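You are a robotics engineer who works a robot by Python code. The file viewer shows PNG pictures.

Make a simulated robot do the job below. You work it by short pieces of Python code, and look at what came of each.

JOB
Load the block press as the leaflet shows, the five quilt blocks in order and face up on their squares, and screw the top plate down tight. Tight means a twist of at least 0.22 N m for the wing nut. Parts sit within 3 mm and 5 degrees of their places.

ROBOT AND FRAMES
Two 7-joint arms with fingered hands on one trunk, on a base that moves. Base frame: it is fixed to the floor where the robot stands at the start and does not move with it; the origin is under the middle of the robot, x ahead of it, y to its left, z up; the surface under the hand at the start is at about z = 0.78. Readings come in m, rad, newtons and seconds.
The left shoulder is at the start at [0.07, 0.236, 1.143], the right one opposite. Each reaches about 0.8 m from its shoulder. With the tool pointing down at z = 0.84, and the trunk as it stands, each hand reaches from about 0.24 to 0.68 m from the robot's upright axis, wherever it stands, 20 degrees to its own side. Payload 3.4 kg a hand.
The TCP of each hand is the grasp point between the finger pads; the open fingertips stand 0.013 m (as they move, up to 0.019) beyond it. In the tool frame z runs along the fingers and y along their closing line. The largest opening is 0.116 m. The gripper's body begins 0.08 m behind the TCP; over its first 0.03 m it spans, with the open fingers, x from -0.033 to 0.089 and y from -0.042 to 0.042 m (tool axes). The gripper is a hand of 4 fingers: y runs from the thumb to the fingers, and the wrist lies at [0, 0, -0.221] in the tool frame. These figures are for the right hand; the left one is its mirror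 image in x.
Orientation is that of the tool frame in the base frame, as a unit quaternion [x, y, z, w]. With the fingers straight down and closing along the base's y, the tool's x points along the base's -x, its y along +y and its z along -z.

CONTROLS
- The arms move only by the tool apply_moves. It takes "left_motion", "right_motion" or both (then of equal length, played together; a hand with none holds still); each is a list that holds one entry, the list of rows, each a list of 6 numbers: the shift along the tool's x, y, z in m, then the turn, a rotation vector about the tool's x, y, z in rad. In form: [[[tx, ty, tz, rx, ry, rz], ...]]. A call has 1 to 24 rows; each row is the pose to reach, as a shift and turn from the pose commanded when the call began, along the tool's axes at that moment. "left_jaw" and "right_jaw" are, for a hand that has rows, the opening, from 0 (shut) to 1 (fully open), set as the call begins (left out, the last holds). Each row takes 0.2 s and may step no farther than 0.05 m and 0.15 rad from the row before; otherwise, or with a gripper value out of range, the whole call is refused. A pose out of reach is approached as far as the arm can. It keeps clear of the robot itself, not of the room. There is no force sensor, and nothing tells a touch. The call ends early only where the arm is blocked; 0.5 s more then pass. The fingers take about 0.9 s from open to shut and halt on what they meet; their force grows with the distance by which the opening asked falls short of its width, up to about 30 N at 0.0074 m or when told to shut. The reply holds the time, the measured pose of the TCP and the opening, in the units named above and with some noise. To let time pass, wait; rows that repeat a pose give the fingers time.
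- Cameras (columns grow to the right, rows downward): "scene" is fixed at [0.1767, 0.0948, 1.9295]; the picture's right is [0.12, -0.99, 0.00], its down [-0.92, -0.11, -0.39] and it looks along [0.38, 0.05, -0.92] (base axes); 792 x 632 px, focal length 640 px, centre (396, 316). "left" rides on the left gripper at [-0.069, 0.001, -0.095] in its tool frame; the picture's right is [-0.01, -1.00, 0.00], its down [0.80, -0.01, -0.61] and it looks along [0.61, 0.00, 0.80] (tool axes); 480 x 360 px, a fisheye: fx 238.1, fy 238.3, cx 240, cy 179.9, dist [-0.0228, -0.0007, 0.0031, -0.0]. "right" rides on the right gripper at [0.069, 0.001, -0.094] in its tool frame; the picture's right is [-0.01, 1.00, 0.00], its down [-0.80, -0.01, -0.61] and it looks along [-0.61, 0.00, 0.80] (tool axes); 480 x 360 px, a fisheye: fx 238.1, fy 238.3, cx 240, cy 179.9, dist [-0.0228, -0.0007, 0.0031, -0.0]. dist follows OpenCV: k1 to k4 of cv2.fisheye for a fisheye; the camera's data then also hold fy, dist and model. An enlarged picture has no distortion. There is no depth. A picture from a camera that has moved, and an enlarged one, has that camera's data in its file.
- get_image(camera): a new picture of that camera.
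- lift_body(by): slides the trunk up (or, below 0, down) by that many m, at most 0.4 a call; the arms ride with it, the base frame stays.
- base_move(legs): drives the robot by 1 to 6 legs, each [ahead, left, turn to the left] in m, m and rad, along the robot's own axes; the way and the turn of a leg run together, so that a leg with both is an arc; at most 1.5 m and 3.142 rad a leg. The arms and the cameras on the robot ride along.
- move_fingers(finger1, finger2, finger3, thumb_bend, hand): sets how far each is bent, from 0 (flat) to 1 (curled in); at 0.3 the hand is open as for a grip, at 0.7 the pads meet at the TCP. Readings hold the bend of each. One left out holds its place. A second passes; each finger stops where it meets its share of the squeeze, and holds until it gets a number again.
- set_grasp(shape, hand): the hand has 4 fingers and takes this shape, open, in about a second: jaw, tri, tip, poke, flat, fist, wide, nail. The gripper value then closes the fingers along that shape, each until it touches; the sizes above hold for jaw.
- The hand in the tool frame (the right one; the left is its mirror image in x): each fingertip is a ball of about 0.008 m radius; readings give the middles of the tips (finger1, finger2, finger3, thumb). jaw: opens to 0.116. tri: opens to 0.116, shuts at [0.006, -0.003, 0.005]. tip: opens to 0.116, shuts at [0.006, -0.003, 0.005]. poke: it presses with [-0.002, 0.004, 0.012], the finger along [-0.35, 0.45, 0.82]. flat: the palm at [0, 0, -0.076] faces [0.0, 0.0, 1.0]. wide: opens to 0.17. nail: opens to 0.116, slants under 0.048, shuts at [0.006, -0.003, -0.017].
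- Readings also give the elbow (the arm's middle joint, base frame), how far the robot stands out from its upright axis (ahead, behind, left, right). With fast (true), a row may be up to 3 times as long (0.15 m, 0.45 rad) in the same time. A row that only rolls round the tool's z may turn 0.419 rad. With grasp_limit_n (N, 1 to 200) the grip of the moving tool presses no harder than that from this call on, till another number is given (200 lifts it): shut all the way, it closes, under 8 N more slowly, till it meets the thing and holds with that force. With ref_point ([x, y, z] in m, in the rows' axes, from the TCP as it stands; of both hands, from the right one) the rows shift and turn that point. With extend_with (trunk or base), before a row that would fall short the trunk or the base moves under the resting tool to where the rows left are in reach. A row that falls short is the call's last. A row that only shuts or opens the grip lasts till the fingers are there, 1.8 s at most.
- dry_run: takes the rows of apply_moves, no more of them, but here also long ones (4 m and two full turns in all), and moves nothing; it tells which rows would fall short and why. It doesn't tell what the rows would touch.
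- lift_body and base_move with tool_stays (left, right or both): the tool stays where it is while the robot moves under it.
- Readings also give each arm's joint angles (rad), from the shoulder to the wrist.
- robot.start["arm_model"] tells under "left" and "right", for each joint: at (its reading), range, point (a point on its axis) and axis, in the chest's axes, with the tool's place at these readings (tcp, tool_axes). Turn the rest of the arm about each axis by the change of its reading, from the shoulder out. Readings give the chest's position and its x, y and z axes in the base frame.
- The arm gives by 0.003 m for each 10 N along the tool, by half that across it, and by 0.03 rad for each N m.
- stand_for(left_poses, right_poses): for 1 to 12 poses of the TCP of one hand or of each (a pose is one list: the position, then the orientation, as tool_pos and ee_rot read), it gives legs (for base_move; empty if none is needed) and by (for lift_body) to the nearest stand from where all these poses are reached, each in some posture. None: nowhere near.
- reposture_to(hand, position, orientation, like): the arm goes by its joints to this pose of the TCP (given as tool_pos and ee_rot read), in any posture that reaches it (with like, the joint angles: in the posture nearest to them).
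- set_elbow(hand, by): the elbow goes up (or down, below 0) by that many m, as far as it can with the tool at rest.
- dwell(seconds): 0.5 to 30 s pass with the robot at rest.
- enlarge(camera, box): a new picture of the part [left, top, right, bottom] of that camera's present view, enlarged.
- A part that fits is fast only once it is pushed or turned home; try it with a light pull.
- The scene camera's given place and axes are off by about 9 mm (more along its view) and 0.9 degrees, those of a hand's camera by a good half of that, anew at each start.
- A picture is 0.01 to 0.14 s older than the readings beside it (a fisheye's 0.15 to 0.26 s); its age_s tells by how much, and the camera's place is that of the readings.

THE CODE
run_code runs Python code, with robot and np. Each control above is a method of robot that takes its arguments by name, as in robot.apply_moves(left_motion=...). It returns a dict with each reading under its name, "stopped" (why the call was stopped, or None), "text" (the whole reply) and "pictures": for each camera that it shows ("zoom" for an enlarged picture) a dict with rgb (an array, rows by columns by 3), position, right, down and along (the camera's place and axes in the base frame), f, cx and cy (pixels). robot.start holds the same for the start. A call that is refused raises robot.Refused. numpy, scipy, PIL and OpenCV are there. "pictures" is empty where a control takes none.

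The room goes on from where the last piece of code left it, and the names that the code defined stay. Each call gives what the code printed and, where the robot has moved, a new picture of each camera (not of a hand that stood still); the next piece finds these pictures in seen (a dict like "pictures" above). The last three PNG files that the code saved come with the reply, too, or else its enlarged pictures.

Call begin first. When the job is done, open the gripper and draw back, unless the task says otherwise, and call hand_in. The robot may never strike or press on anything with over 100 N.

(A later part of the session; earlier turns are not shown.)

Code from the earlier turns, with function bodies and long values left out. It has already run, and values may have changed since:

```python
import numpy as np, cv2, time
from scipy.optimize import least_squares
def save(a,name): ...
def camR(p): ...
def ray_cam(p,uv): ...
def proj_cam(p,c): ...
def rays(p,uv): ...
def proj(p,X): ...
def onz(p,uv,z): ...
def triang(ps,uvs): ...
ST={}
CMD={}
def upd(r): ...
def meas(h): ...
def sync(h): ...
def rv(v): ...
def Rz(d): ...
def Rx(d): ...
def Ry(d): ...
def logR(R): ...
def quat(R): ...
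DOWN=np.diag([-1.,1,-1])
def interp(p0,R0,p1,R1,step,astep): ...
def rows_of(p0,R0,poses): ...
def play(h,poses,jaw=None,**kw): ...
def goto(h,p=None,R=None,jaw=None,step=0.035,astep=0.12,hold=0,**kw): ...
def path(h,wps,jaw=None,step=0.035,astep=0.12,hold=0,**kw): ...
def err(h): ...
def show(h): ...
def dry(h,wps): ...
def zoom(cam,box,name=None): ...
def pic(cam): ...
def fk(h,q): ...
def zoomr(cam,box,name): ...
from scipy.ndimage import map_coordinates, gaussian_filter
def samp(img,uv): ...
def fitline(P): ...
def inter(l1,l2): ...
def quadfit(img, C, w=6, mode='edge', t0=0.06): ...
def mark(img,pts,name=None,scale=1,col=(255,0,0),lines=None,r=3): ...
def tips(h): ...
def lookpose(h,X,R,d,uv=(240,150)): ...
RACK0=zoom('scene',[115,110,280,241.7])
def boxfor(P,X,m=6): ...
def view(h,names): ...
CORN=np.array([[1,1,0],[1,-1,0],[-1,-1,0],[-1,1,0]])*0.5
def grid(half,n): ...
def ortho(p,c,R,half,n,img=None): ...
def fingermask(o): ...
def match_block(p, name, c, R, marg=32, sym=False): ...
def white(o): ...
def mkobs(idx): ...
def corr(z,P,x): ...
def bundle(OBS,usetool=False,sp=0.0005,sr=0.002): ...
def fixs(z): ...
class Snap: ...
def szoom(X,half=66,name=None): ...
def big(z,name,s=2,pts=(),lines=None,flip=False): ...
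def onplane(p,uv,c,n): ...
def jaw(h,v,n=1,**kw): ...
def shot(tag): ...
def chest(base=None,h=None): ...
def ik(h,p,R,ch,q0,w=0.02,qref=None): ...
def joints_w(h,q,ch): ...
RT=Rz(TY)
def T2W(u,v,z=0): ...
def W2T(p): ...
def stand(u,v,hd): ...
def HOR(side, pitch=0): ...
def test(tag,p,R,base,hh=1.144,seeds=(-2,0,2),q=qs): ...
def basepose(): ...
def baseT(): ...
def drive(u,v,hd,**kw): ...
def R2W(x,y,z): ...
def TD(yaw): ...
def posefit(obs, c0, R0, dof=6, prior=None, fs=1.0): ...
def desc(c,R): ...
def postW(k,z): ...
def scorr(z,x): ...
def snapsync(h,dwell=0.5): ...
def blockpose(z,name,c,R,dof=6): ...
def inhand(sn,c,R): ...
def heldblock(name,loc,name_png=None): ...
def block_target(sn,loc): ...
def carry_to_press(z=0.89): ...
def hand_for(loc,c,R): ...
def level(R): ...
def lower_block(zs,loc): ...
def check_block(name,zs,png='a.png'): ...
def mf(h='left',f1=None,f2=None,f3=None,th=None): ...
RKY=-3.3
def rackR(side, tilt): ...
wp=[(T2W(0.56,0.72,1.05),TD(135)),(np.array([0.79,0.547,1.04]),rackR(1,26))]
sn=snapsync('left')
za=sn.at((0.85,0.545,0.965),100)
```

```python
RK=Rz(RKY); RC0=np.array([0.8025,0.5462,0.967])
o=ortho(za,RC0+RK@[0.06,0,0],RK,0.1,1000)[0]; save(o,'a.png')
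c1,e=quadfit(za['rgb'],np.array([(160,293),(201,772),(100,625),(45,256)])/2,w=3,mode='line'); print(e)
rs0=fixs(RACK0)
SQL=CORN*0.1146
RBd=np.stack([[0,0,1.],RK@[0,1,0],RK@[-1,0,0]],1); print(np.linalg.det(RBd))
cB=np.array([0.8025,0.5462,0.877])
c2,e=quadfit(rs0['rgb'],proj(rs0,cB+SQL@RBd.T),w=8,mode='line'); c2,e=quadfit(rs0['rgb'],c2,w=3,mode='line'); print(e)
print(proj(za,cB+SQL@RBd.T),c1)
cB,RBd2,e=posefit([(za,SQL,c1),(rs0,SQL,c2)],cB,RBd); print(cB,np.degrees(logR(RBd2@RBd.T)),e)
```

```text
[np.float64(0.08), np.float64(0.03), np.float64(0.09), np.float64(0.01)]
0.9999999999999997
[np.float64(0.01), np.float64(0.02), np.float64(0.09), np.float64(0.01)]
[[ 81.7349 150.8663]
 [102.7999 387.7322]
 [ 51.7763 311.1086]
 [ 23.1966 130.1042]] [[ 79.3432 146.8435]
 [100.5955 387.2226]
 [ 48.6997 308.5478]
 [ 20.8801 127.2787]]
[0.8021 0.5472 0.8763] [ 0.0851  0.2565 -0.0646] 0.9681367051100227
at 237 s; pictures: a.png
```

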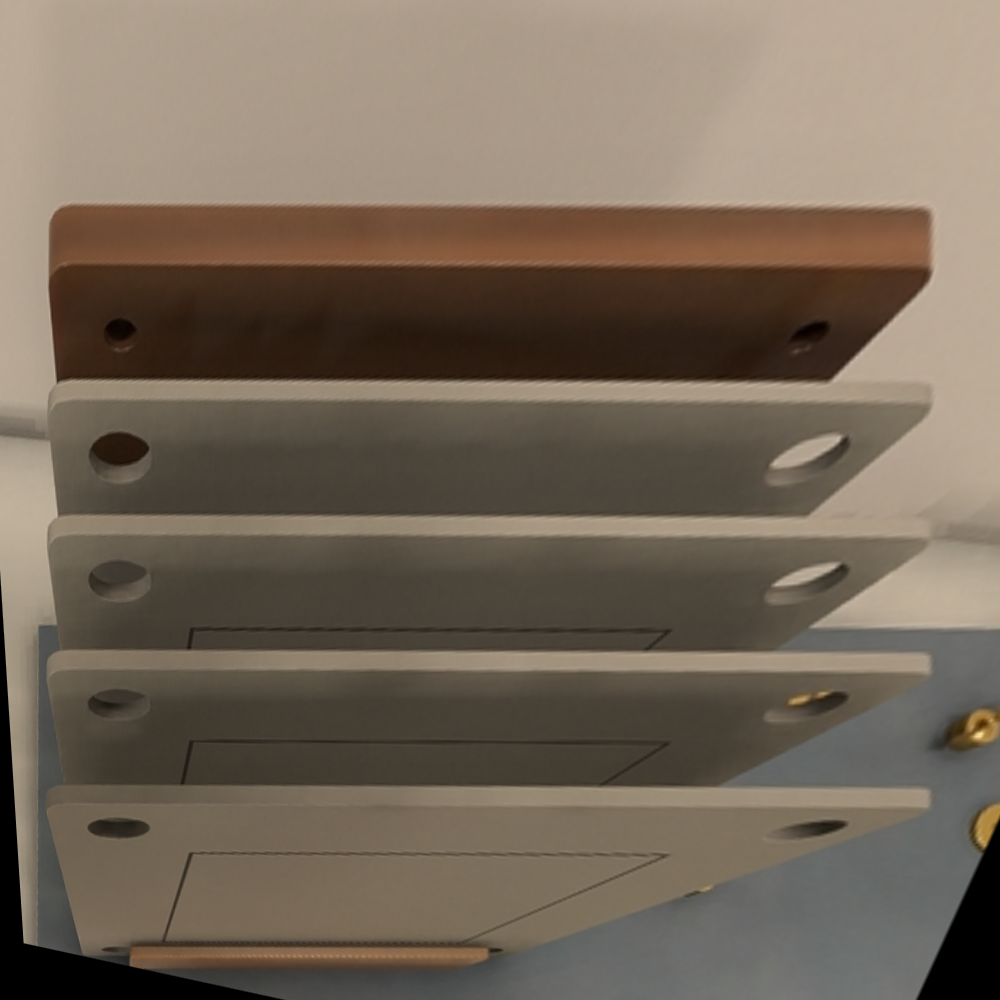

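```python
RTOP=np.array([0.8021,0.5472,0.9663])
def rack_pose(s0,n_sup,d_sup,theta,ysup):
    R=rackR(1,theta); tip=RTOP+RK@np.array([s0+n_sup,0,-d_sup])
    return tip-R@np.array([0,-ysup,0.005]),R
def tips_rack(sn,s0):
    W=sn.pt+sn.tips@sn.Rt.T; return ((W-RTOP)@RK-[s0,0,0])*1000
mf(f1=0.5,f2=0.5,f3=0.605,th=0.605); mf(f1=0.5,f2=0.5,f3=0.605,th=0.605); print(tips('left'))
s0=0.0
p,R=rack_pose(s0,0.0157,-0.014,28,0.022); goto('left',p,R,step=0.02)
sn=snapsync('left'); print(tips_rack(sn,s0)); z=sn.at(sn.pt,80); 
E=[RTOP+RK@np.array([[s,-.09,0],[s,.09,0]]).T.T[i] for s in(0,0.004,0.0274) for i in(0,1)]
big(z,'a.png',lines=[proj(z,E[i:i+2]) for i in(0,2,4)],pts=proj(z,sn.pt+sn.tips@sn.Rt.T))
```

```text
[[-0.0186  0.0364  0.0048]
 [ 0.0188  0.0372  0.0055]
 [ 0.0189 -0.0239  0.0048]
 [-0.0186 -0.0224  0.0051]]
[[-35.0409  19.0176 -12.758 ]
 [-35.5199 -18.3748 -13.9719]
 [ 18.0755 -18.7937  15.3721]
 [ 16.995   18.7145  14.6227]]
at 241 s; pictures: scene, left, a.png
```

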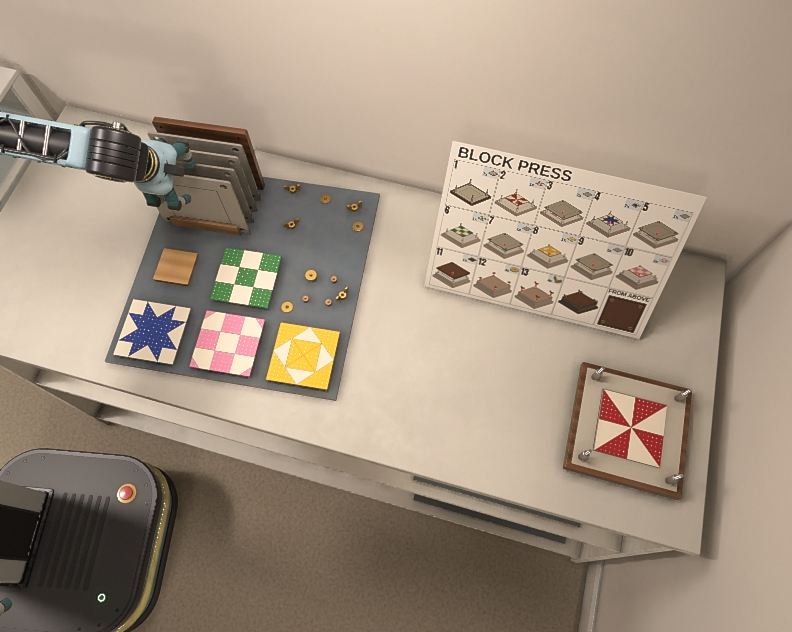

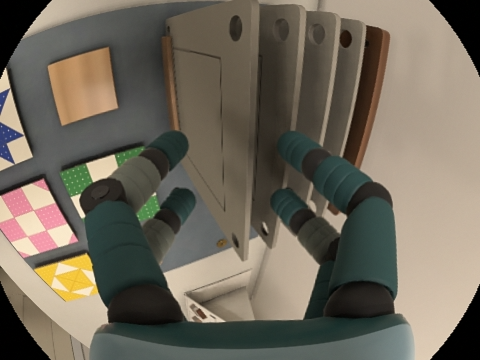

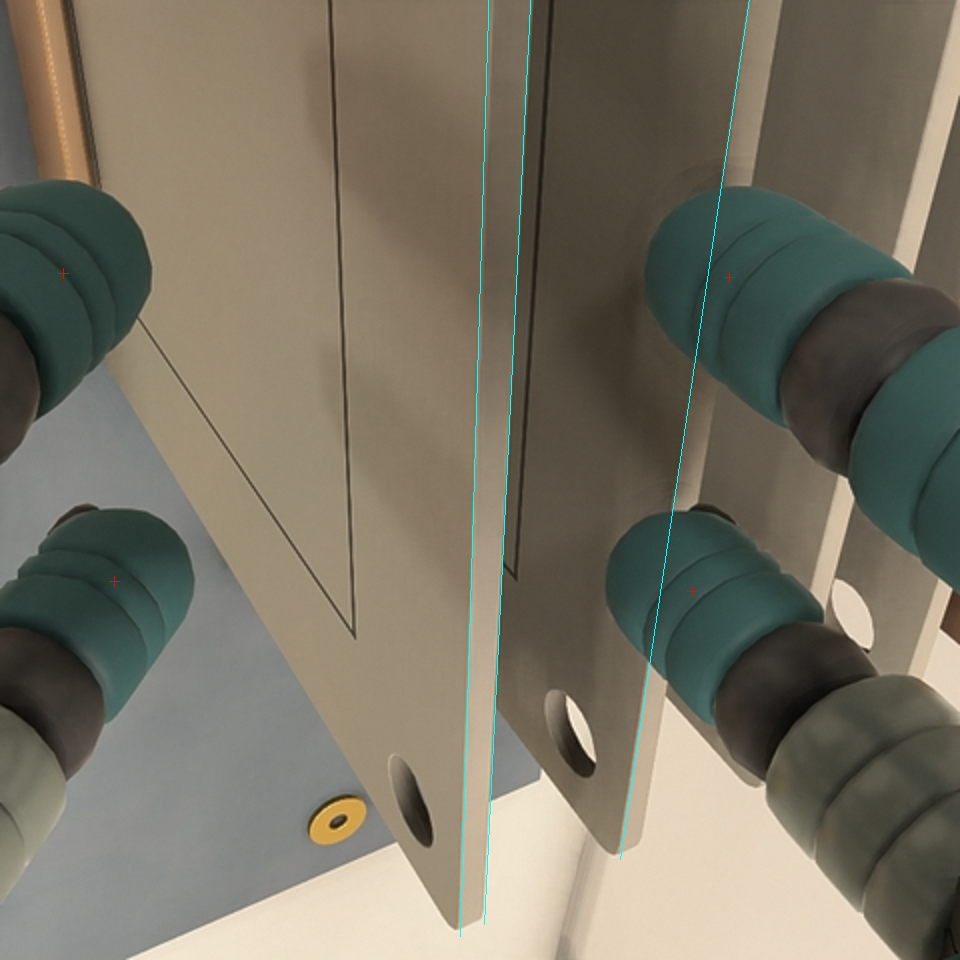

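```python
YS=0.023
path('left',[rack_pose(s0,0.0145,-0.010,28,YS),rack_pose(s0,0.0145,0.026,28,YS)],step=0.008)
sn=Snap('left'); print(tips_rack(sn,s0))
goto('left',*rack_pose(s0,0.0125,0.026,28,YS))
mf(f1=0.7,f2=0.7); sn=Snap('left'); print(tips_rack(sn,s0),ST['left_bend'])
mf(f1=0.9,f2=0.9); sn=Snap('left'); print(tips_rack(sn,s0),ST['left_bend'],sn.tips*1000); show('left')
z=sn.at(sn.pt,80); big(z,'a.png',lines=[proj(z,E[i:i+2]) for i in(0,2,4)],pts=proj(z,sn.pt+sn.tips@sn.Rt.T))
```

```text
[[-38.472   18.3888 -54.2891]
 [-38.5782 -19.0148 -55.2089]
 [ 14.9886 -18.6698 -25.8116]
 [ 13.5362  18.8187 -26.8575]]
[[-15.3528  19.3919 -40.5732]
 [-14.3829 -18.2033 -41.2856]
 [ 13.2231 -18.3186 -25.6808]
 [ 11.8057  19.1725 -26.6797]] [0.7, 0.7, 0.6, 0.61]
[[ -6.3175  18.0133 -12.8634]
 [ -4.1966 -19.8883 -17.0446]
 [ 14.2485 -18.8797 -25.3405]
 [ 12.8138  18.4199 -24.4115]] [0.85, 0.83, 0.58, 0.6] [[-18.9 -12.9 -14.7]
 [ 19.  -12.8 -10. ]
 [ 18.  -25.3   5.9]
 [-19.3 -24.5   4.4]]
left pos [0.7916 0.5465 0.9341] errmm [-0.4 -1.3  0.2] errdeg [0.07 0.42 0.06] gap 0.008 q [ 0.85  1.64 -0.91  1.8   1.12 -1.56 -1.45] elbow [0.7048, 0.8532, 1.1517]
at 248 s; pictures: scene, left, a.png
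```

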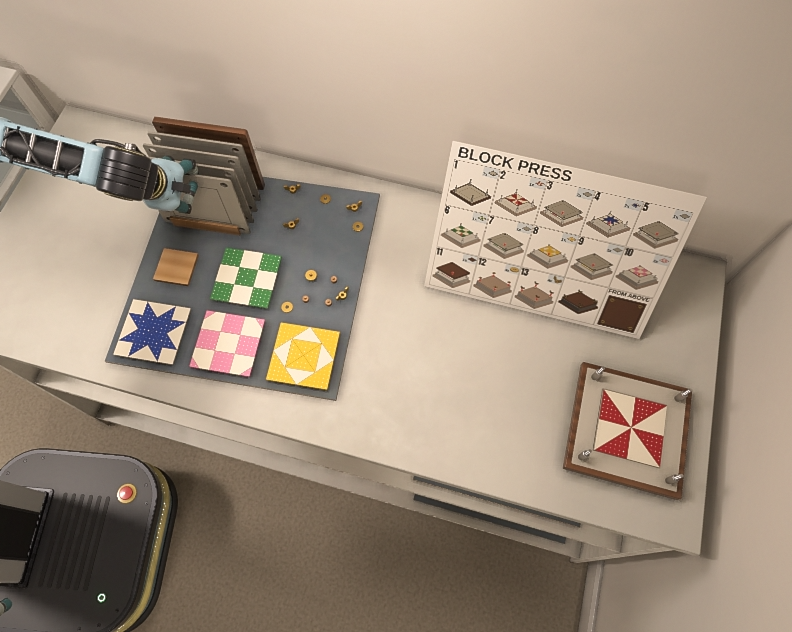

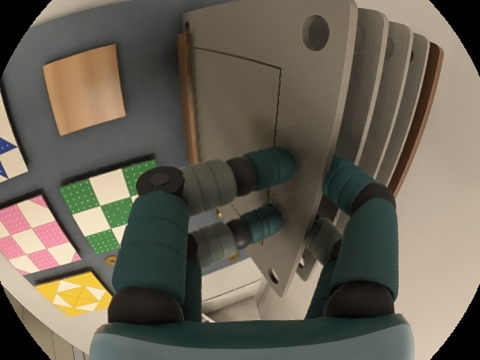

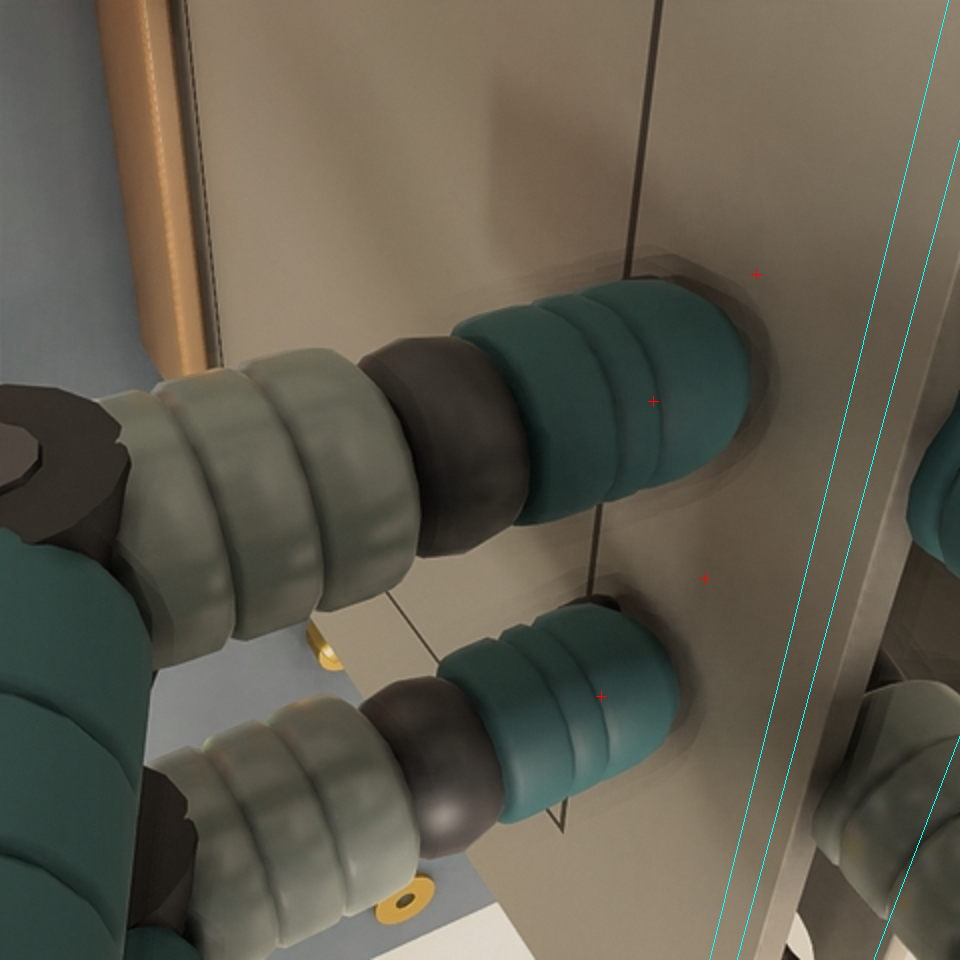

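```python
lib6=r'''
SQL=CORN*0.1146
SEG=[(SQL[i],SQL[(i+1)%4]) for i in range(4)]
def line_obs(p,segs,c,R,w,n=30,mode='line',minc=4.0):
    g=p['rgb'].astype(float).mean(2); out=[]; H,W=g.shape
    s=np.arange(-w,w+.01,0.25)
    for a,b in segs:
        f=np.linspace(0.04,0.96,n)[:,None]; L=a+(b-a)*f; t3=(b-a)/np.linalg.norm(b-a)
        q=proj(p,L@R.T+c); q2=proj(p,(L+t3*0.001)@R.T+c); t=q2-q; t/=np.linalg.norm(t,axis=1,keepdims=True); nn=np.c_[-t[:,1],t[:,0]]
        for Li,qi,ti,ni in zip(L,q,t,nn):
            if not(2<qi[0]<W-2 and 2<qi[1]<H-2): continue
            pr=np.mean([samp(g,qi+ti*k+s[:,None]*ni) for k in(-1.5,0,1.5)],0)
            d=gaussian_filter(pr,5,order=2)*25 if mode=='line' else np.abs(gaussian_filter(pr,4,order=1))*10
            j=np.argmax(d[2:-2])+2
            if d[j]<minc*np.median(pr)/128: continue
            if mode=='line':
                l=pr[max(0,j-20)]; r_=pr[min(len(pr)-1,j+20)]
                if abs(l-r_)>0.6*(max(l,r_)-pr[j]): continue
            den=d[j-1]-2*d[j]+d[j+1]; o=0.5*(d[j-1]-d[j+1])/den if den<0 else 0
            out.append((Li,qi+(s[j]+0.25*np.clip(o,-1,1))*ni,ni))
    return out
def linefit(pics,c,R,segs=SEG,ws=(25,12,6,4),dof=6,prior=(0.02,0.02,0.02,0.1,0.1,0.1),mode='line'):
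    c0,R0=c.copy(),R.copy(); x=np.zeros(6); m=np.array({6:[1]*6,4:[1,1,1,0,0,1],3:[1,1,0,0,0,1]}[dof])
    for w in ws:
        O=[(p,line_obs(p,segs,c,R,w,mode=mode)) for p in pics]
        O=[(p,np.array([o[0] for o in ob]),np.array([o[1] for o in ob]),np.array([o[2] for o in ob])) for p,ob in O if len(ob)>3]
        def f(x):
            y=x*m; cc,RR=c0+y[:3],rv(y[3:])@R0
            return np.concatenate([((proj(p,L@RR.T+cc)-uv)*nn).sum(1) for p,L,uv,nn in O]+[x/np.array(prior)*0.5])
        s=least_squares(f,x,x_scale=0.001,loss='cauchy',f_scale=max(0.4,w/8)); x=s.x*m; c,R=c0+x[:3],rv(x[3:])@R0
    return c,R,(np.median(np.abs(s.fun[:-6])).round(2),[len(o[1]) for o in O],int((np.abs(s.fun[:-6])<1).sum()))
def circle(c,R,r,n=40):
    a=np.linspace(0,2*np.pi,n); return np.c_[r*np.cos(a),r*np.sin(a),0*a]@R.T+c
def board_lines(p,c,R,rh=0.00675):
    L=[proj(p,np.linspace(a,b,12)@R.T+c) for a,b in SEG]
    L+=[proj(p,np.linspace(a,b,12)/0.1146*0.1795@R.T+c) for a,b in SEG]
    L+=[proj(p,circle(c+R@(k*0.15),R,rh)) for k in CORN]
    return L
'''
open('lib6.py','w').write(lib6); exec(lib6)
sn=snapsync('left')
loc=inhand(sn,cB+[0.001,0,0.005],RBd)
goto('left',CMD['left'][0]+[0,0,0.045],step=0.006)
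sn=snapsync('left'); show('left'); print(sn.tips*1000)
c=sn.pt+sn.Rt@loc[0]; R=sn.Rt@loc[1]
z=sn.zoom([150,20,330,280]); zs=szoom(c,66)
c,R,info=linefit([z,zs],c,R); print(c,np.degrees(logR(R@RBd.T)),info)
big(z,'a.png',lines=board_lines(z,c,R)); big(zs,'b.png',1,lines=board_lines(zs,c,R))
```

```text
left pos [0.7923 0.548  0.9794] errmm [ 0.5  0.5 -0.1] errdeg [ 0.08 -0.03 -0.01] gap 0.0168 q [ 0.91  1.64 -0.83  1.8   1.14 -1.68 -1.51] elbow [0.7027, 0.8589, 1.152]
[[-19.2 -17.  -27.2]
 [ 18.9 -14.  -17.8]
 [ 18.6 -25.    4.9]
 [-19.2 -23.5   4.5]]
[0.8044 0.559  0.9183] [8.0988 0.1093 1.0983] (np.float64(0.19), [93, 76], 160)
at 251 s; pictures: scene, left, a.png, b.png
```

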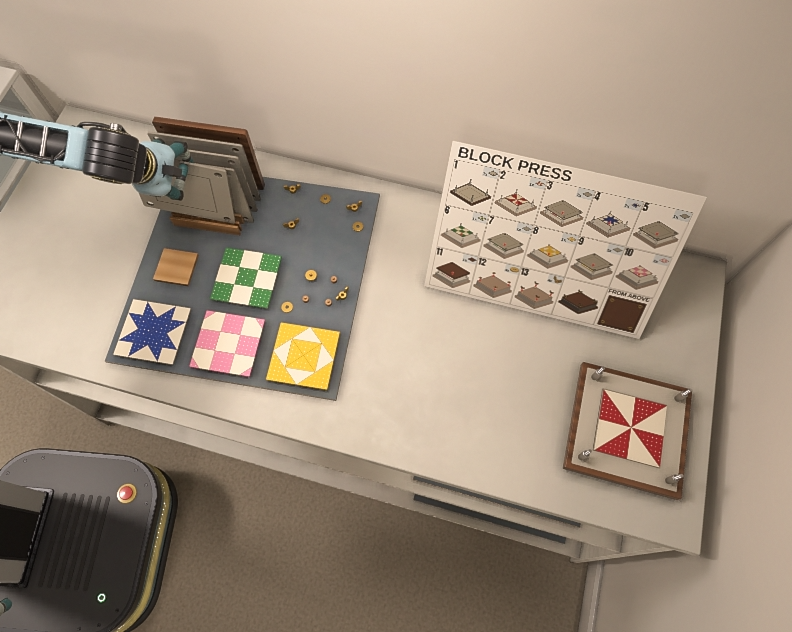

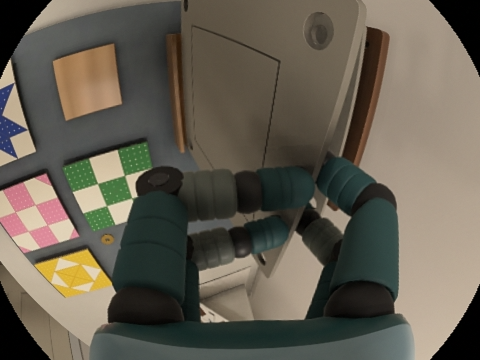

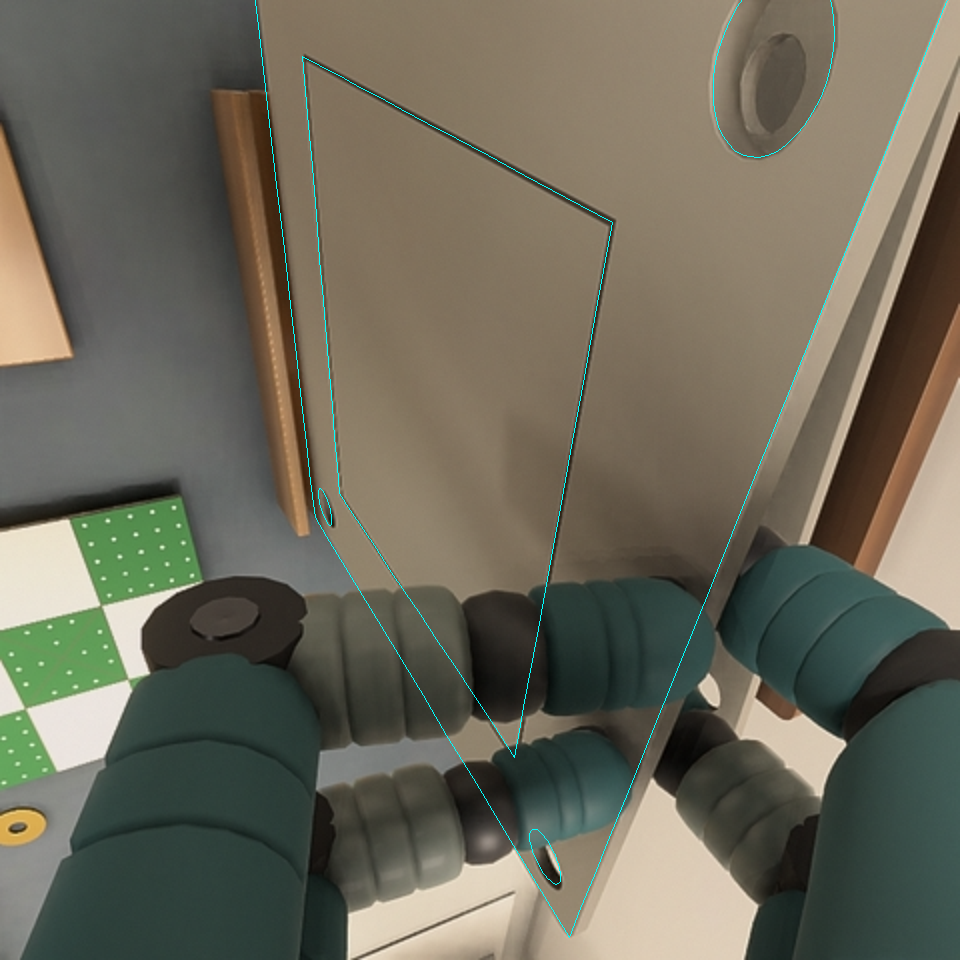

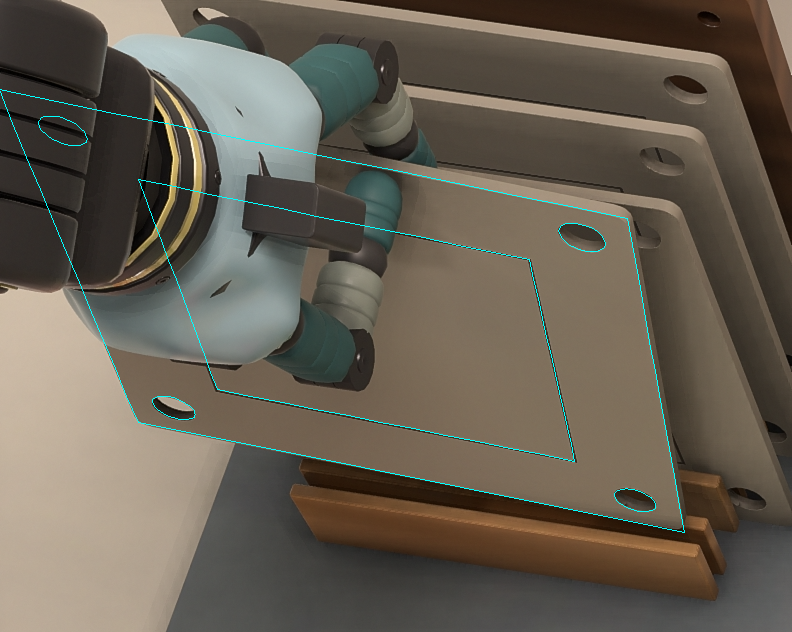

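```python
print(ST['left_bend'])
loc=inhand(sn,c,R)
p1,R1=hand_for(loc,cB+[0,0,0.040]+RK@[0.0002,0,0],RBd)
goto('left',p1,R1,step=0.006,astep=0.04)
def heldboard(loc,box=[150,20,330,280],png=True,scene=True,ws=(25,12,6,4)):
    sn=Snap('left'); c=sn.pt+sn.Rt@loc[0]; R=sn.Rt@loc[1]
    ps=[sn.zoom(box)]+([szoom(c,80)] if scene else [])
    c,R,info=linefit(ps,c,R,ws=ws); l=inhand(sn,c,R)
    print('board',c,'inhand',(l[0]*1000).round(1),'drot',np.degrees(logR(l[1]@loc[1].T)).round(2),info,'bend',ST['left_bend'],(sn.tips[:,1:]*1000).ravel())
    if png:
        big(ps[0],'a.png',1.5,lines=board_lines(ps[0],c,R))
        if scene: big(ps[1],'b.png',1,lines=board_lines(ps[1],c,R))
    return sn,l,c,R
sn,loc,c,R=heldboard(loc); print((c-cB)@RK*1000,np.degrees(logR(R@RBd.T)))
```

```text
[0.91, 0.86, 0.58, 0.58]
board [0.7999 0.5515 0.9138] inhand [-16.3  20.6  59.2] drot [-1.59 -1.06  3.4 ] (np.float64(0.37), [94, 77], 137) bend [0.91, 0.87, 0.61, 0.59] [-16.9 -28.2 -12.2 -20.6 -20.1   4.7 -23.5   4.5]
[-2.4243  4.1883 37.5668] [ 2.7052  1.1573 -2.6817]
at 253 s; pictures: scene, left, a.png, b.png
```

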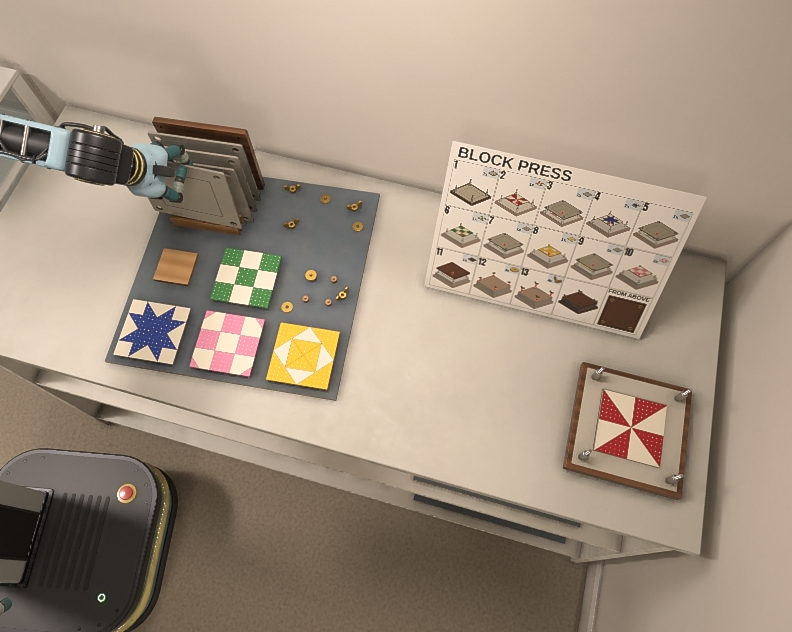

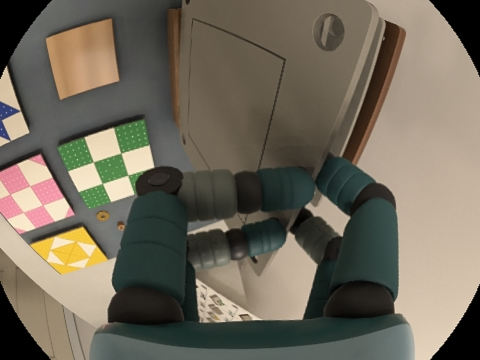

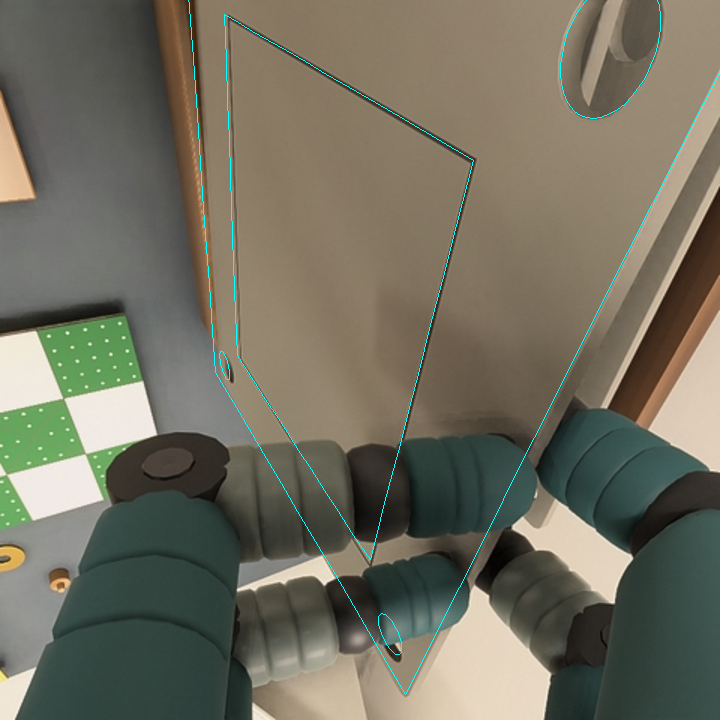

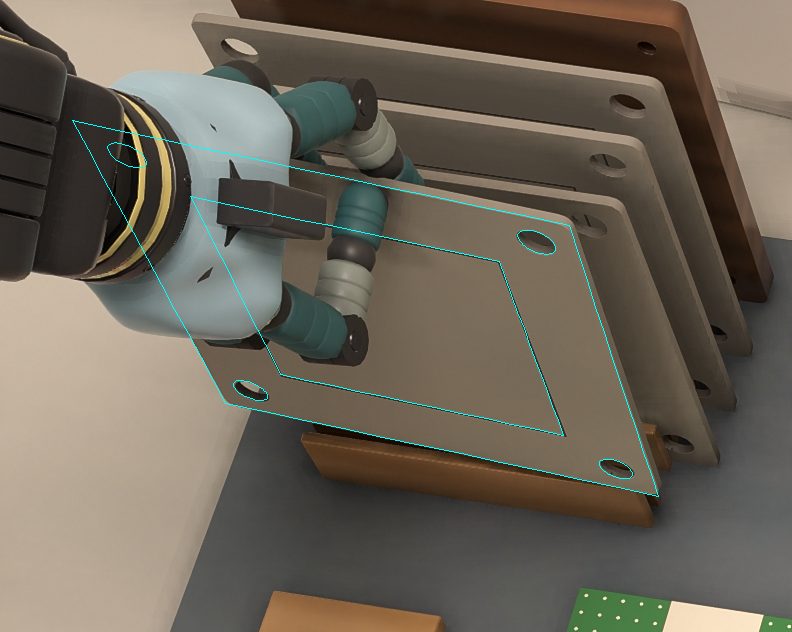

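```python
CMD['left']=(sn.pt,sn.Rt)
p1,R1=hand_for(loc,cB+[0,0,0.036]+RK@[0.0003,0,0],RBd)
goto('left',p1,R1,step=0.006,astep=0.04)
sn,loc,c,R=heldboard(loc); d=(c-cB)@RK*1000; a=np.degrees(logR(R@RBd.T)); print(d,a)
low=np.array([((c+R@np.array([-0.09,y,0]))-(cB+RBd@np.array([-0.09,y,0])))@RK*1000 for y in(-.07,.07)]); print(low)
if np.abs(low[:,0]).max()<1.5:
    goto('left',CMD['left'][0]-[0,0,0.022],step=0.005)
    sn,loc,c,R=heldboard(loc); print((c-cB)@RK*1000,np.degrees(logR(R@RBd.T)))
```

```text
board [0.8025 0.5469 0.913 ] inhand [-16.   21.   58.8] drot [-0.12  0.33  0.21] (np.float64(0.23), [93, 80], 147) bend [0.91, 0.87, 0.61, 0.59] [-17.8 -28.  -12.2 -20.6 -20.1   4.7 -23.5   4.5]
[ 0.4271 -0.3091 36.7528] [-0.22    0.1157 -0.4407]
[[-0.274  -0.6613 37.0306]
 [ 0.8023 -0.6665 36.4767]]
board [0.8015 0.5469 0.8912] inhand [-16.   20.5  58.9] drot [ 0.2  -0.19 -0.53] (np.float64(0.22), [93, 77], 155) bend [0.92, 0.87, 0.61, 0.59] [-17.8 -28.  -12.2 -20.6 -20.1   4.7 -23.5   4.5]
[-0.5568 -0.3599 14.8757] [-0.2783  0.0257  0.139 ]
at 256 s; pictures: scene, left, a.png, b.png
```

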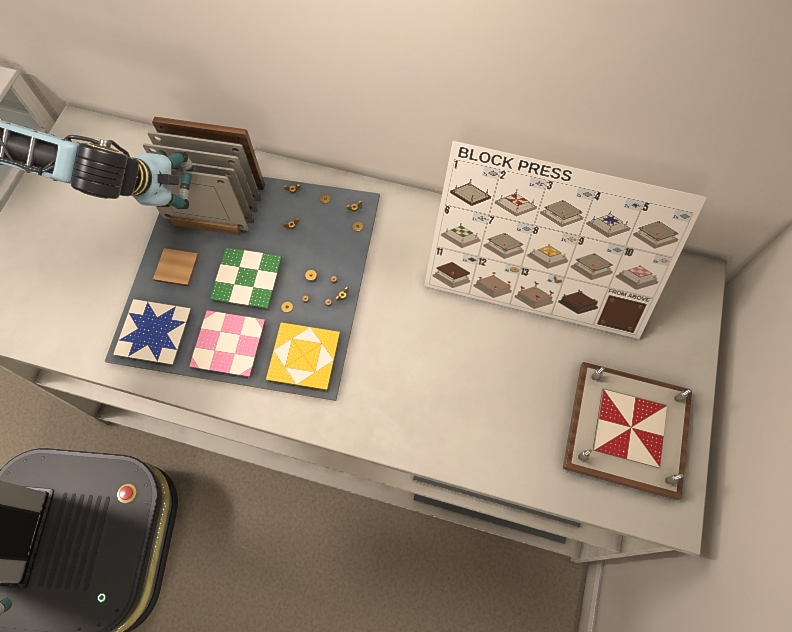

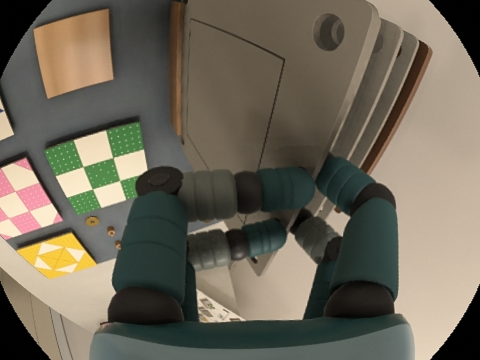

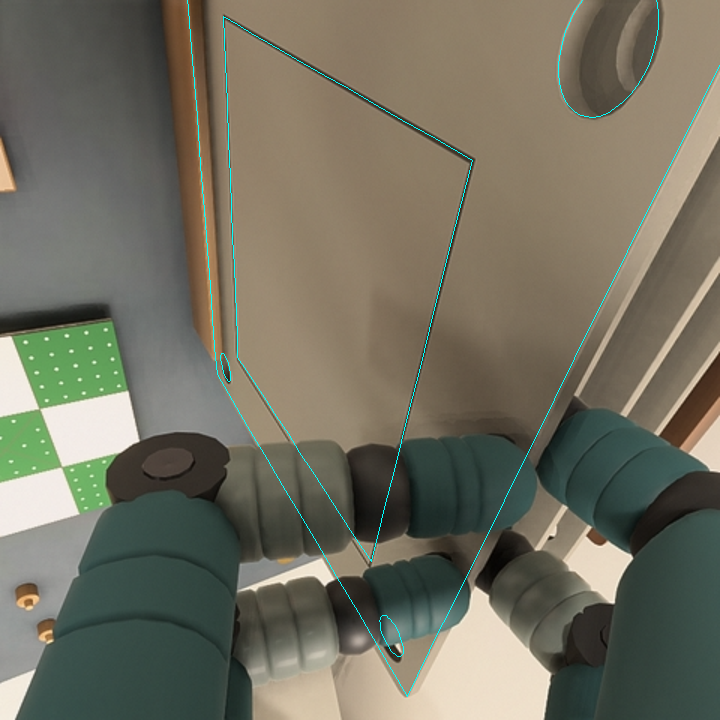

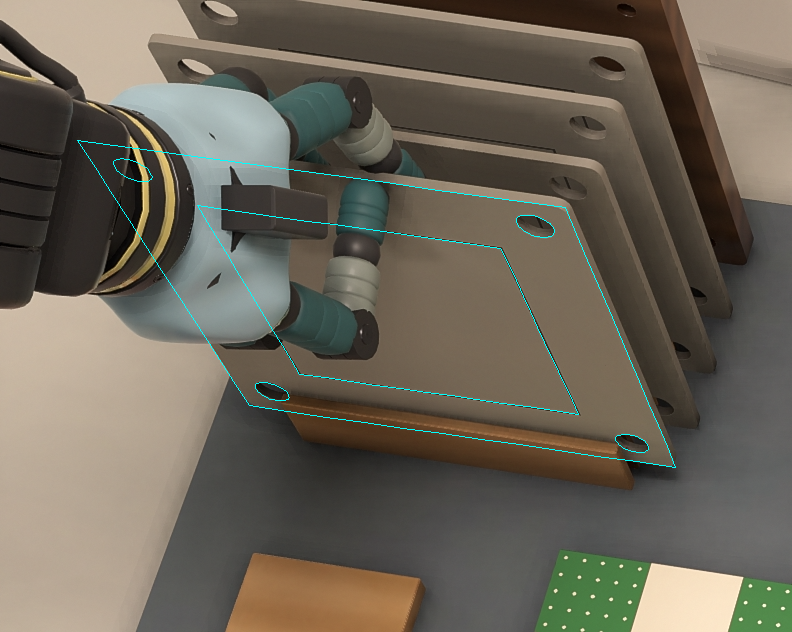

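```python
goto('left',CMD['left'][0]-[0,0,0.014],step=0.005)
mf(f1=0.6,f2=0.6,f3=0.58,th=0.58); mf(f1=0.5,f2=0.5)
sn=snapsync('left'); print(tips_rack(sn,0))
goto('left',CMD['left'][0]+[0,0,0.05],step=0.01)
goto('left',*rack_pose(0,0.0145,-0.06,27,0.029))
for b in(0.81,0.83,0.85):
    mf(f1=b,f2=b,f3=0.56,th=0.56); upd(robot.dwell(seconds=1)); print(b,ST['left_bend'],(tips('left')[:,1:]*1000).ravel())
sn=snapsync('left'); z=sn.zoom([150,20,330,280]); zs=szoom(cB,80)
c,R,info=linefit([z,zs],cB,RBd); print((c-cB)@RK*1000,np.degrees(logR(R@RBd.T)),info)
big(zs,'b.png',1,lines=board_lines(zs,c,R))
```

```text
[[-42.4015   8.2278 -51.8763]
 [-39.7842 -28.4234 -44.7313]
 [ 15.4708 -20.7594 -14.1757]
 [ 14.992   16.1653 -21.2776]]
0.81 [0.81, 0.81, 0.56, 0.56] [ -8.1  -9.6  -7.8  -9.6 -28.1   4.6 -27.7   5.2]
0.83 [0.83, 0.83, 0.56, 0.56] [-11.1 -11.4 -11.5 -12.2 -28.1   4.6 -27.7   5.2]
0.85 [0.85, 0.85, 0.56, 0.56] [-12.8 -16.1 -12.9 -14.6 -28.1   4.6 -27.7   5.2]
[ 2.6927 -0.8689 -1.1516] [-0.2531  2.7038  0.0458] (np.float64(0.24), [105, 82], 161)
at 269 s; pictures: scene, left, b.png
```

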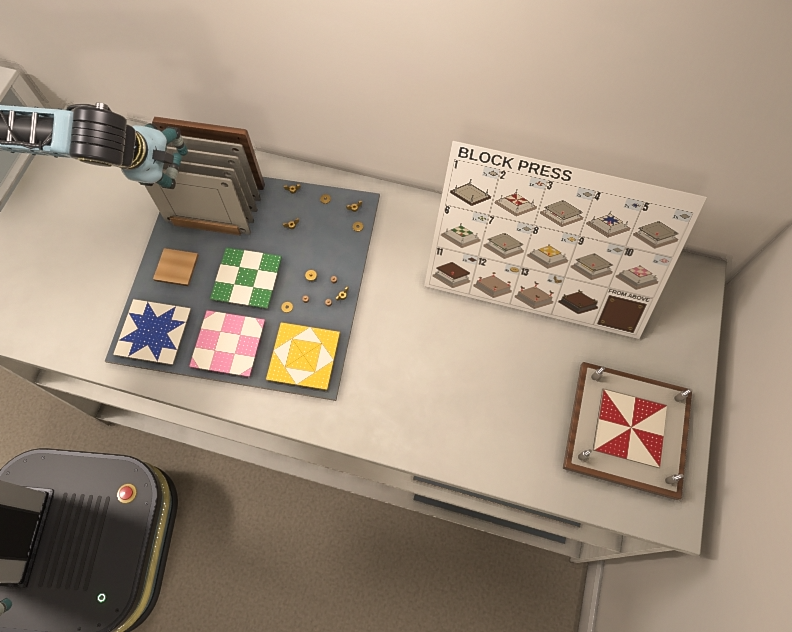

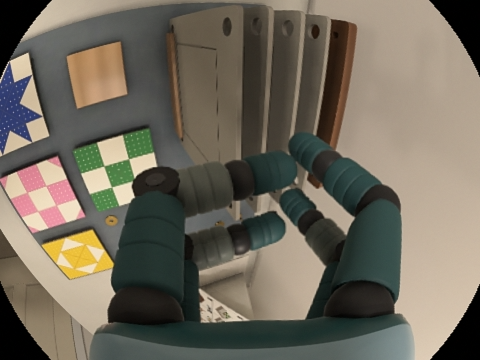

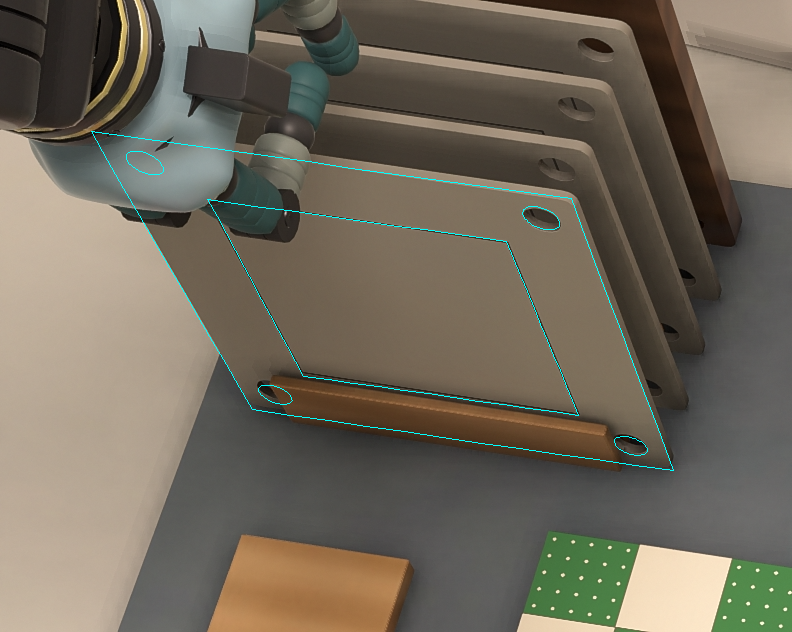

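```python
TH=28.5
mf(f1=0.6,f2=0.6,f3=0.56,th=0.56)
path('left',[rack_pose(0,0.0192,-0.012,TH,0.028)],step=0.015)
sn=snapsync('left'); print(tips_rack(sn,0))
path('left',[rack_pose(0,0.0192,-0.008,TH,0.028),rack_pose(0,0.019,0.002,TH,0.028),rack_pose(0,0.0153,0.008,TH,0.028),rack_pose(0,0.0153,0.030,TH,0.028)],step=0.004)
sn=Snap('left'); print(tips_rack(sn,0))
mf(f1=0.83,f2=0.83); sn=Snap('left'); print(tips_rack(sn,0),ST['left_bend'])
mf(f3=0.72,th=0.72); sn=Snap('left'); print(tips_rack(sn,0),ST['left_bend'],sn.tips*1000); show('left')
loc=inhand(sn,cB,RBd)
sn,loc,c,R=heldboard(loc); print((c-cB)@RK*1000,np.degrees(logR(R@RBd.T)))
goto('left',CMD['left'][0]+[0,0,0.01],step=0.005)
for i in range(2):
    sn,loc,c,R=heldboard(loc); print((c-cB)@RK*1000,np.degrees(logR(R@RBd.T))); upd(robot.dwell(seconds=3))
```

```text
[[-25.8376  19.5481 -11.565 ]
 [-24.6569 -18.3457 -12.5738]
 [ 18.788  -18.677   12.4071]
 [ 18.6038  18.8244  11.7932]]
[[-29.5544  19.6752 -53.485 ]
 [-28.4763 -18.2285 -54.1918]
 [  4.6075 -19.6025 -32.3524]
 [ 14.8371  19.0142 -30.0301]]
[[ -7.2416  18.9661 -19.4523]
 [ -7.8166 -19.2328 -18.931 ]
 [ 12.1446 -18.6605 -31.4368]
 [ 15.5528  19.0543 -29.6259]] [0.85, 0.85, 0.59, 0.56]
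[[-11.5169  18.6752 -29.3738]
 [-11.9332 -18.7256 -30.5828]
 [  4.7123 -19.0806 -34.6299]
 [  2.782   19.0328 -36.6341]] [0.78, 0.78, 0.64, 0.69] [[-18.6  -4.5  -6.8]
 [ 18.8  -3.8  -5.7]
 [ 19.  -16.5   5.8]
 [-19.1 -13.6   6.4]]
left pos [0.7897 0.5483 0.9288] errmm [-0.7  0.4  1.5] errdeg [-0.15 -0.08 -0.41] gap 0.0021 q [ 0.8   1.65 -0.87  1.82  1.11 -1.54 -1.44] elbow [0.7057, 0.8616, 1.1483]
board [0.7995 0.5465 0.8757] inhand [ 0.7 16.7 51.4] drot [ 1.91 -0.08 -0.01] (np.float64(0.15), [78, 64], 130) bend [0.78, 0.78, 0.64, 0.69] [ -4.5  -6.8  -3.8  -5.7 -16.5   5.8 -13.6   6.4]
[-2.5308 -0.8644 -0.5349] [-0.0607 -1.9101  0.0499]
board [0.7999 0.5461 0.8825] inhand [ 0.9 17.3 51.7] drot [ 0.12  0.19 -0.06] (np.float64(0.08), [58, 69], 106) bend [0.78, 0.78, 0.64, 0.69] [ -4.9  -6.   -3.8  -5.7 -16.6   5.8 -13.6   6.4]
[-2.1218 -1.1696  6.2586] [-0.0814 -1.7914  0.2165]
board [0.7994 0.5461 0.8822] inhand [ 0.9 17.3 51.7] drot [-0.    0.06  0.27] (np.float64(0.18), [59, 68], 108) bend [0.78, 0.78, 0.64, 0.69] [ -4.9  -6.   -3.8  -5.7 -16.6   5.8 -13.6   6.4]
[-2.5432 -1.2535  5.9414] [-0.1844 -2.2255  0.1981]
at 287 s; pictures: scene, left, a.png, b.png
```

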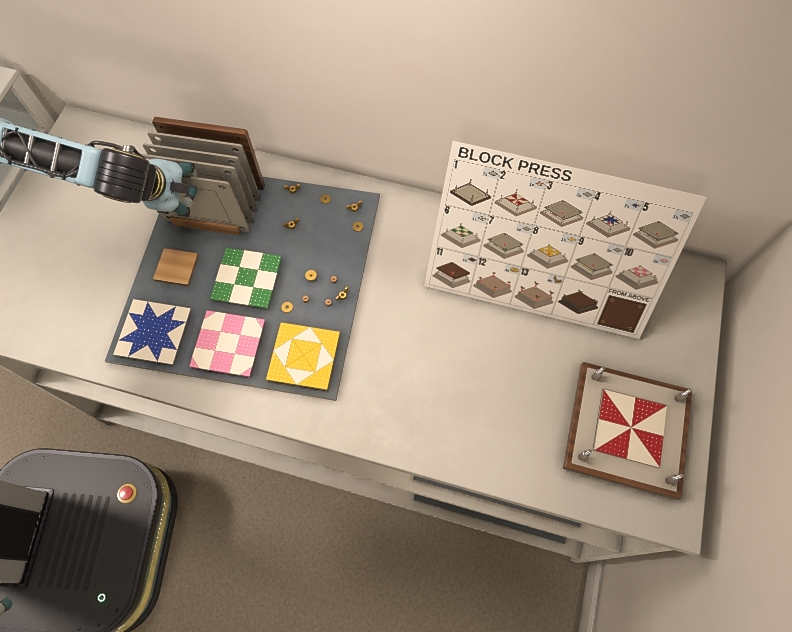

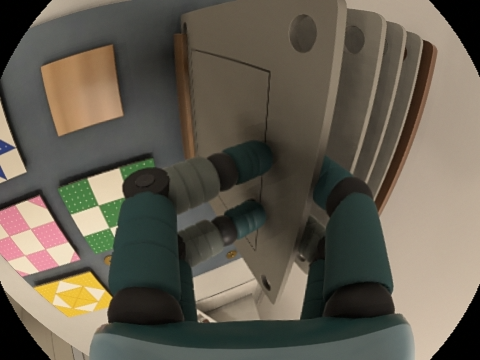

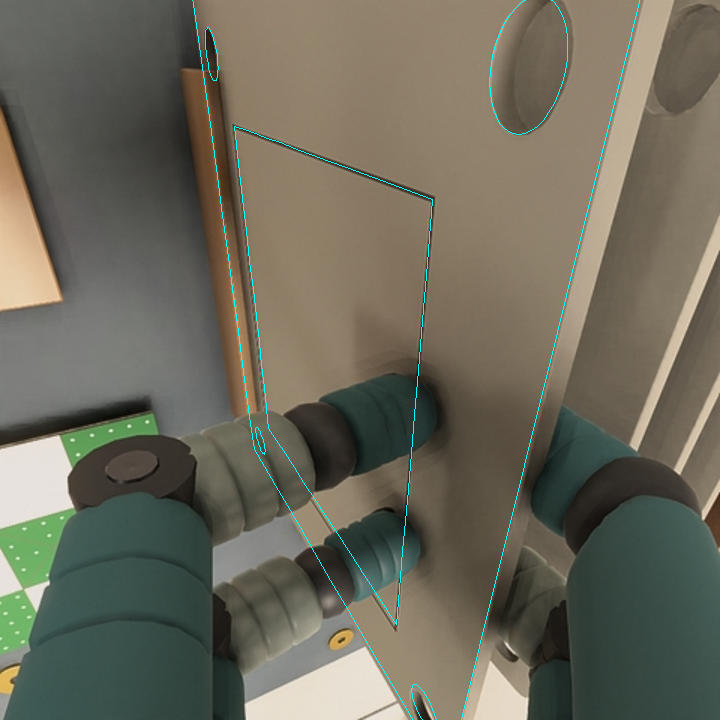

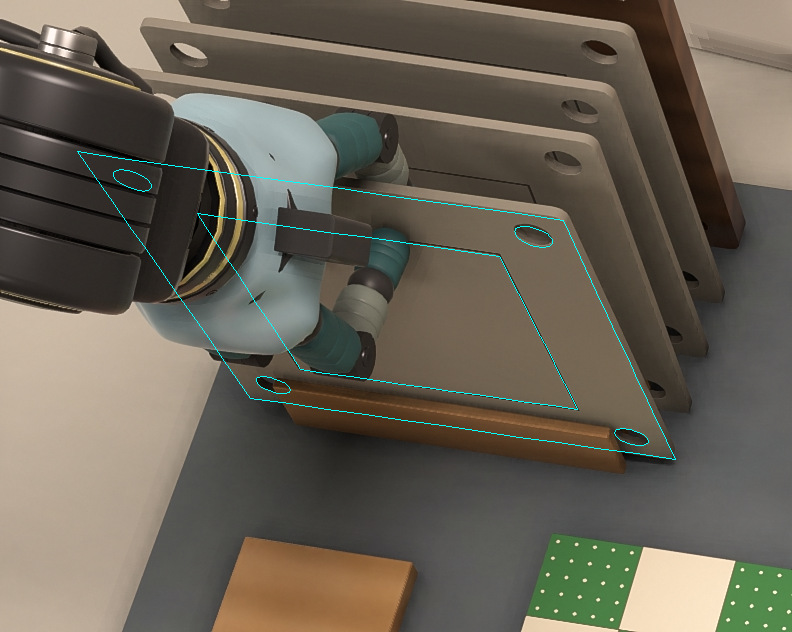

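```python
goto('left',CMD['left'][0]+[0,0,0.04],step=0.008)
sn,loc,c,R=heldboard(loc); print((c-cB)@RK*1000,np.degrees(logR(R@RBd.T))); show('left')
# target: board flat, gripped edge toward +v
RH=RT@Rz(90)
pH,RHt=hand_for(loc,T2W(0.52,0.50,0.93),RH); print(W2T(pH),np.degrees(logR(RHt@HOR(1,0).T)@RT))
p1,R1=hand_for(loc,c+RK@[-0.10,0,0.03],R)
q=np.array(ST['left_joint angles']); ch=chest()
for p_,R_ in interp(p1,R1,pH,RHt,0.05,0.2):
    q,e1,e2=ik('left',p_,R_,ch,q); cc=p_+R_@loc[0]; K=cc+(CORN*0.18)@(R_@loc[1]).T
    print(q.round(2),round(e1,4),'minz',K[:,2].min().round(3),'maxu',W2T(K)[:,0].max().round(3),'minu',W2T(K)[:,0].min().round(3))
```

```text
board [0.8038 0.545  0.9235] inhand [ 1.6 14.3 53.1] drot [ 2.5  -1.3  -4.39] (np.float64(0.1), [88, 68], 144) bend [0.78, 0.79, 0.63, 0.7] [ -3.   -7.   -5.4  -7.  -18.    7.  -13.    6.8]
[ 1.9065 -2.072  47.256 ] [-1.3418 -4.7826  4.8341]
left pos [0.7918 0.549  0.9775] errmm [1.4 1.1 0.2] errdeg [-0.29 -0.25  0.13] gap 0.0021 q [ 0.86  1.64 -0.78  1.82  1.13 -1.68 -1.5 ] elbow [0.7034, 0.8624, 1.1514]
[0.5183 0.5543 0.9384] [23.951  -4.8262  0.3898]
[ 0.93  1.55 -0.7   2.03  1.26 -1.86 -1.15] 0.0 minz 0.847 maxu 0.62 minu 0.567
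[ 0.93  1.62 -0.73  2.03  1.37 -1.7  -1.03] 0.0 minz 0.837 maxu 0.625 minu 0.539
[ 0.94  1.69 -0.77  2.03  1.46 -1.53 -0.93] 0.0 minz 0.831 maxu 0.63 minu 0.513
[ 0.95  1.76 -0.84  2.05  1.54 -1.35 -0.84] 0.0 minz 0.831 maxu 0.634 minu 0.489
[ 0.97  1.83 -0.92  2.07  1.61 -1.15 -0.75] 0.0 minz 0.835 maxu 0.636 minu 0.469
[ 0.98  1.89 -1.01  2.1   1.65 -0.95 -0.66] 0.0 minz 0.844 maxu 0.637 minu 0.452
[ 0.99  1.93 -1.1   2.14  1.66 -0.75 -0.56] 0.0 minz 0.856 maxu 0.636 minu 0.439
[ 0.99  1.96 -1.19  2.17  1.63 -0.54 -0.43] 0.0 minz 0.872 maxu 0.633 minu 0.431
[ 0.99  1.96 -1.29  2.21  1.48 -0.33 -0.2 ] 0.0 minz 0.89 maxu 0.627 minu 0.426
[ 1.26  1.94 -1.6   2.23  1.06 -0.24  0.24] 0.0001 minz 0.91 maxu 0.62 minu 0.426
[ 1.8   1.98 -2.14  2.25  0.63 -0.26  0.6 ] 0.0001 minz 0.93 maxu 0.61 minu 0.43
at 289 s; pictures: scene, left, a.png, b.png
```

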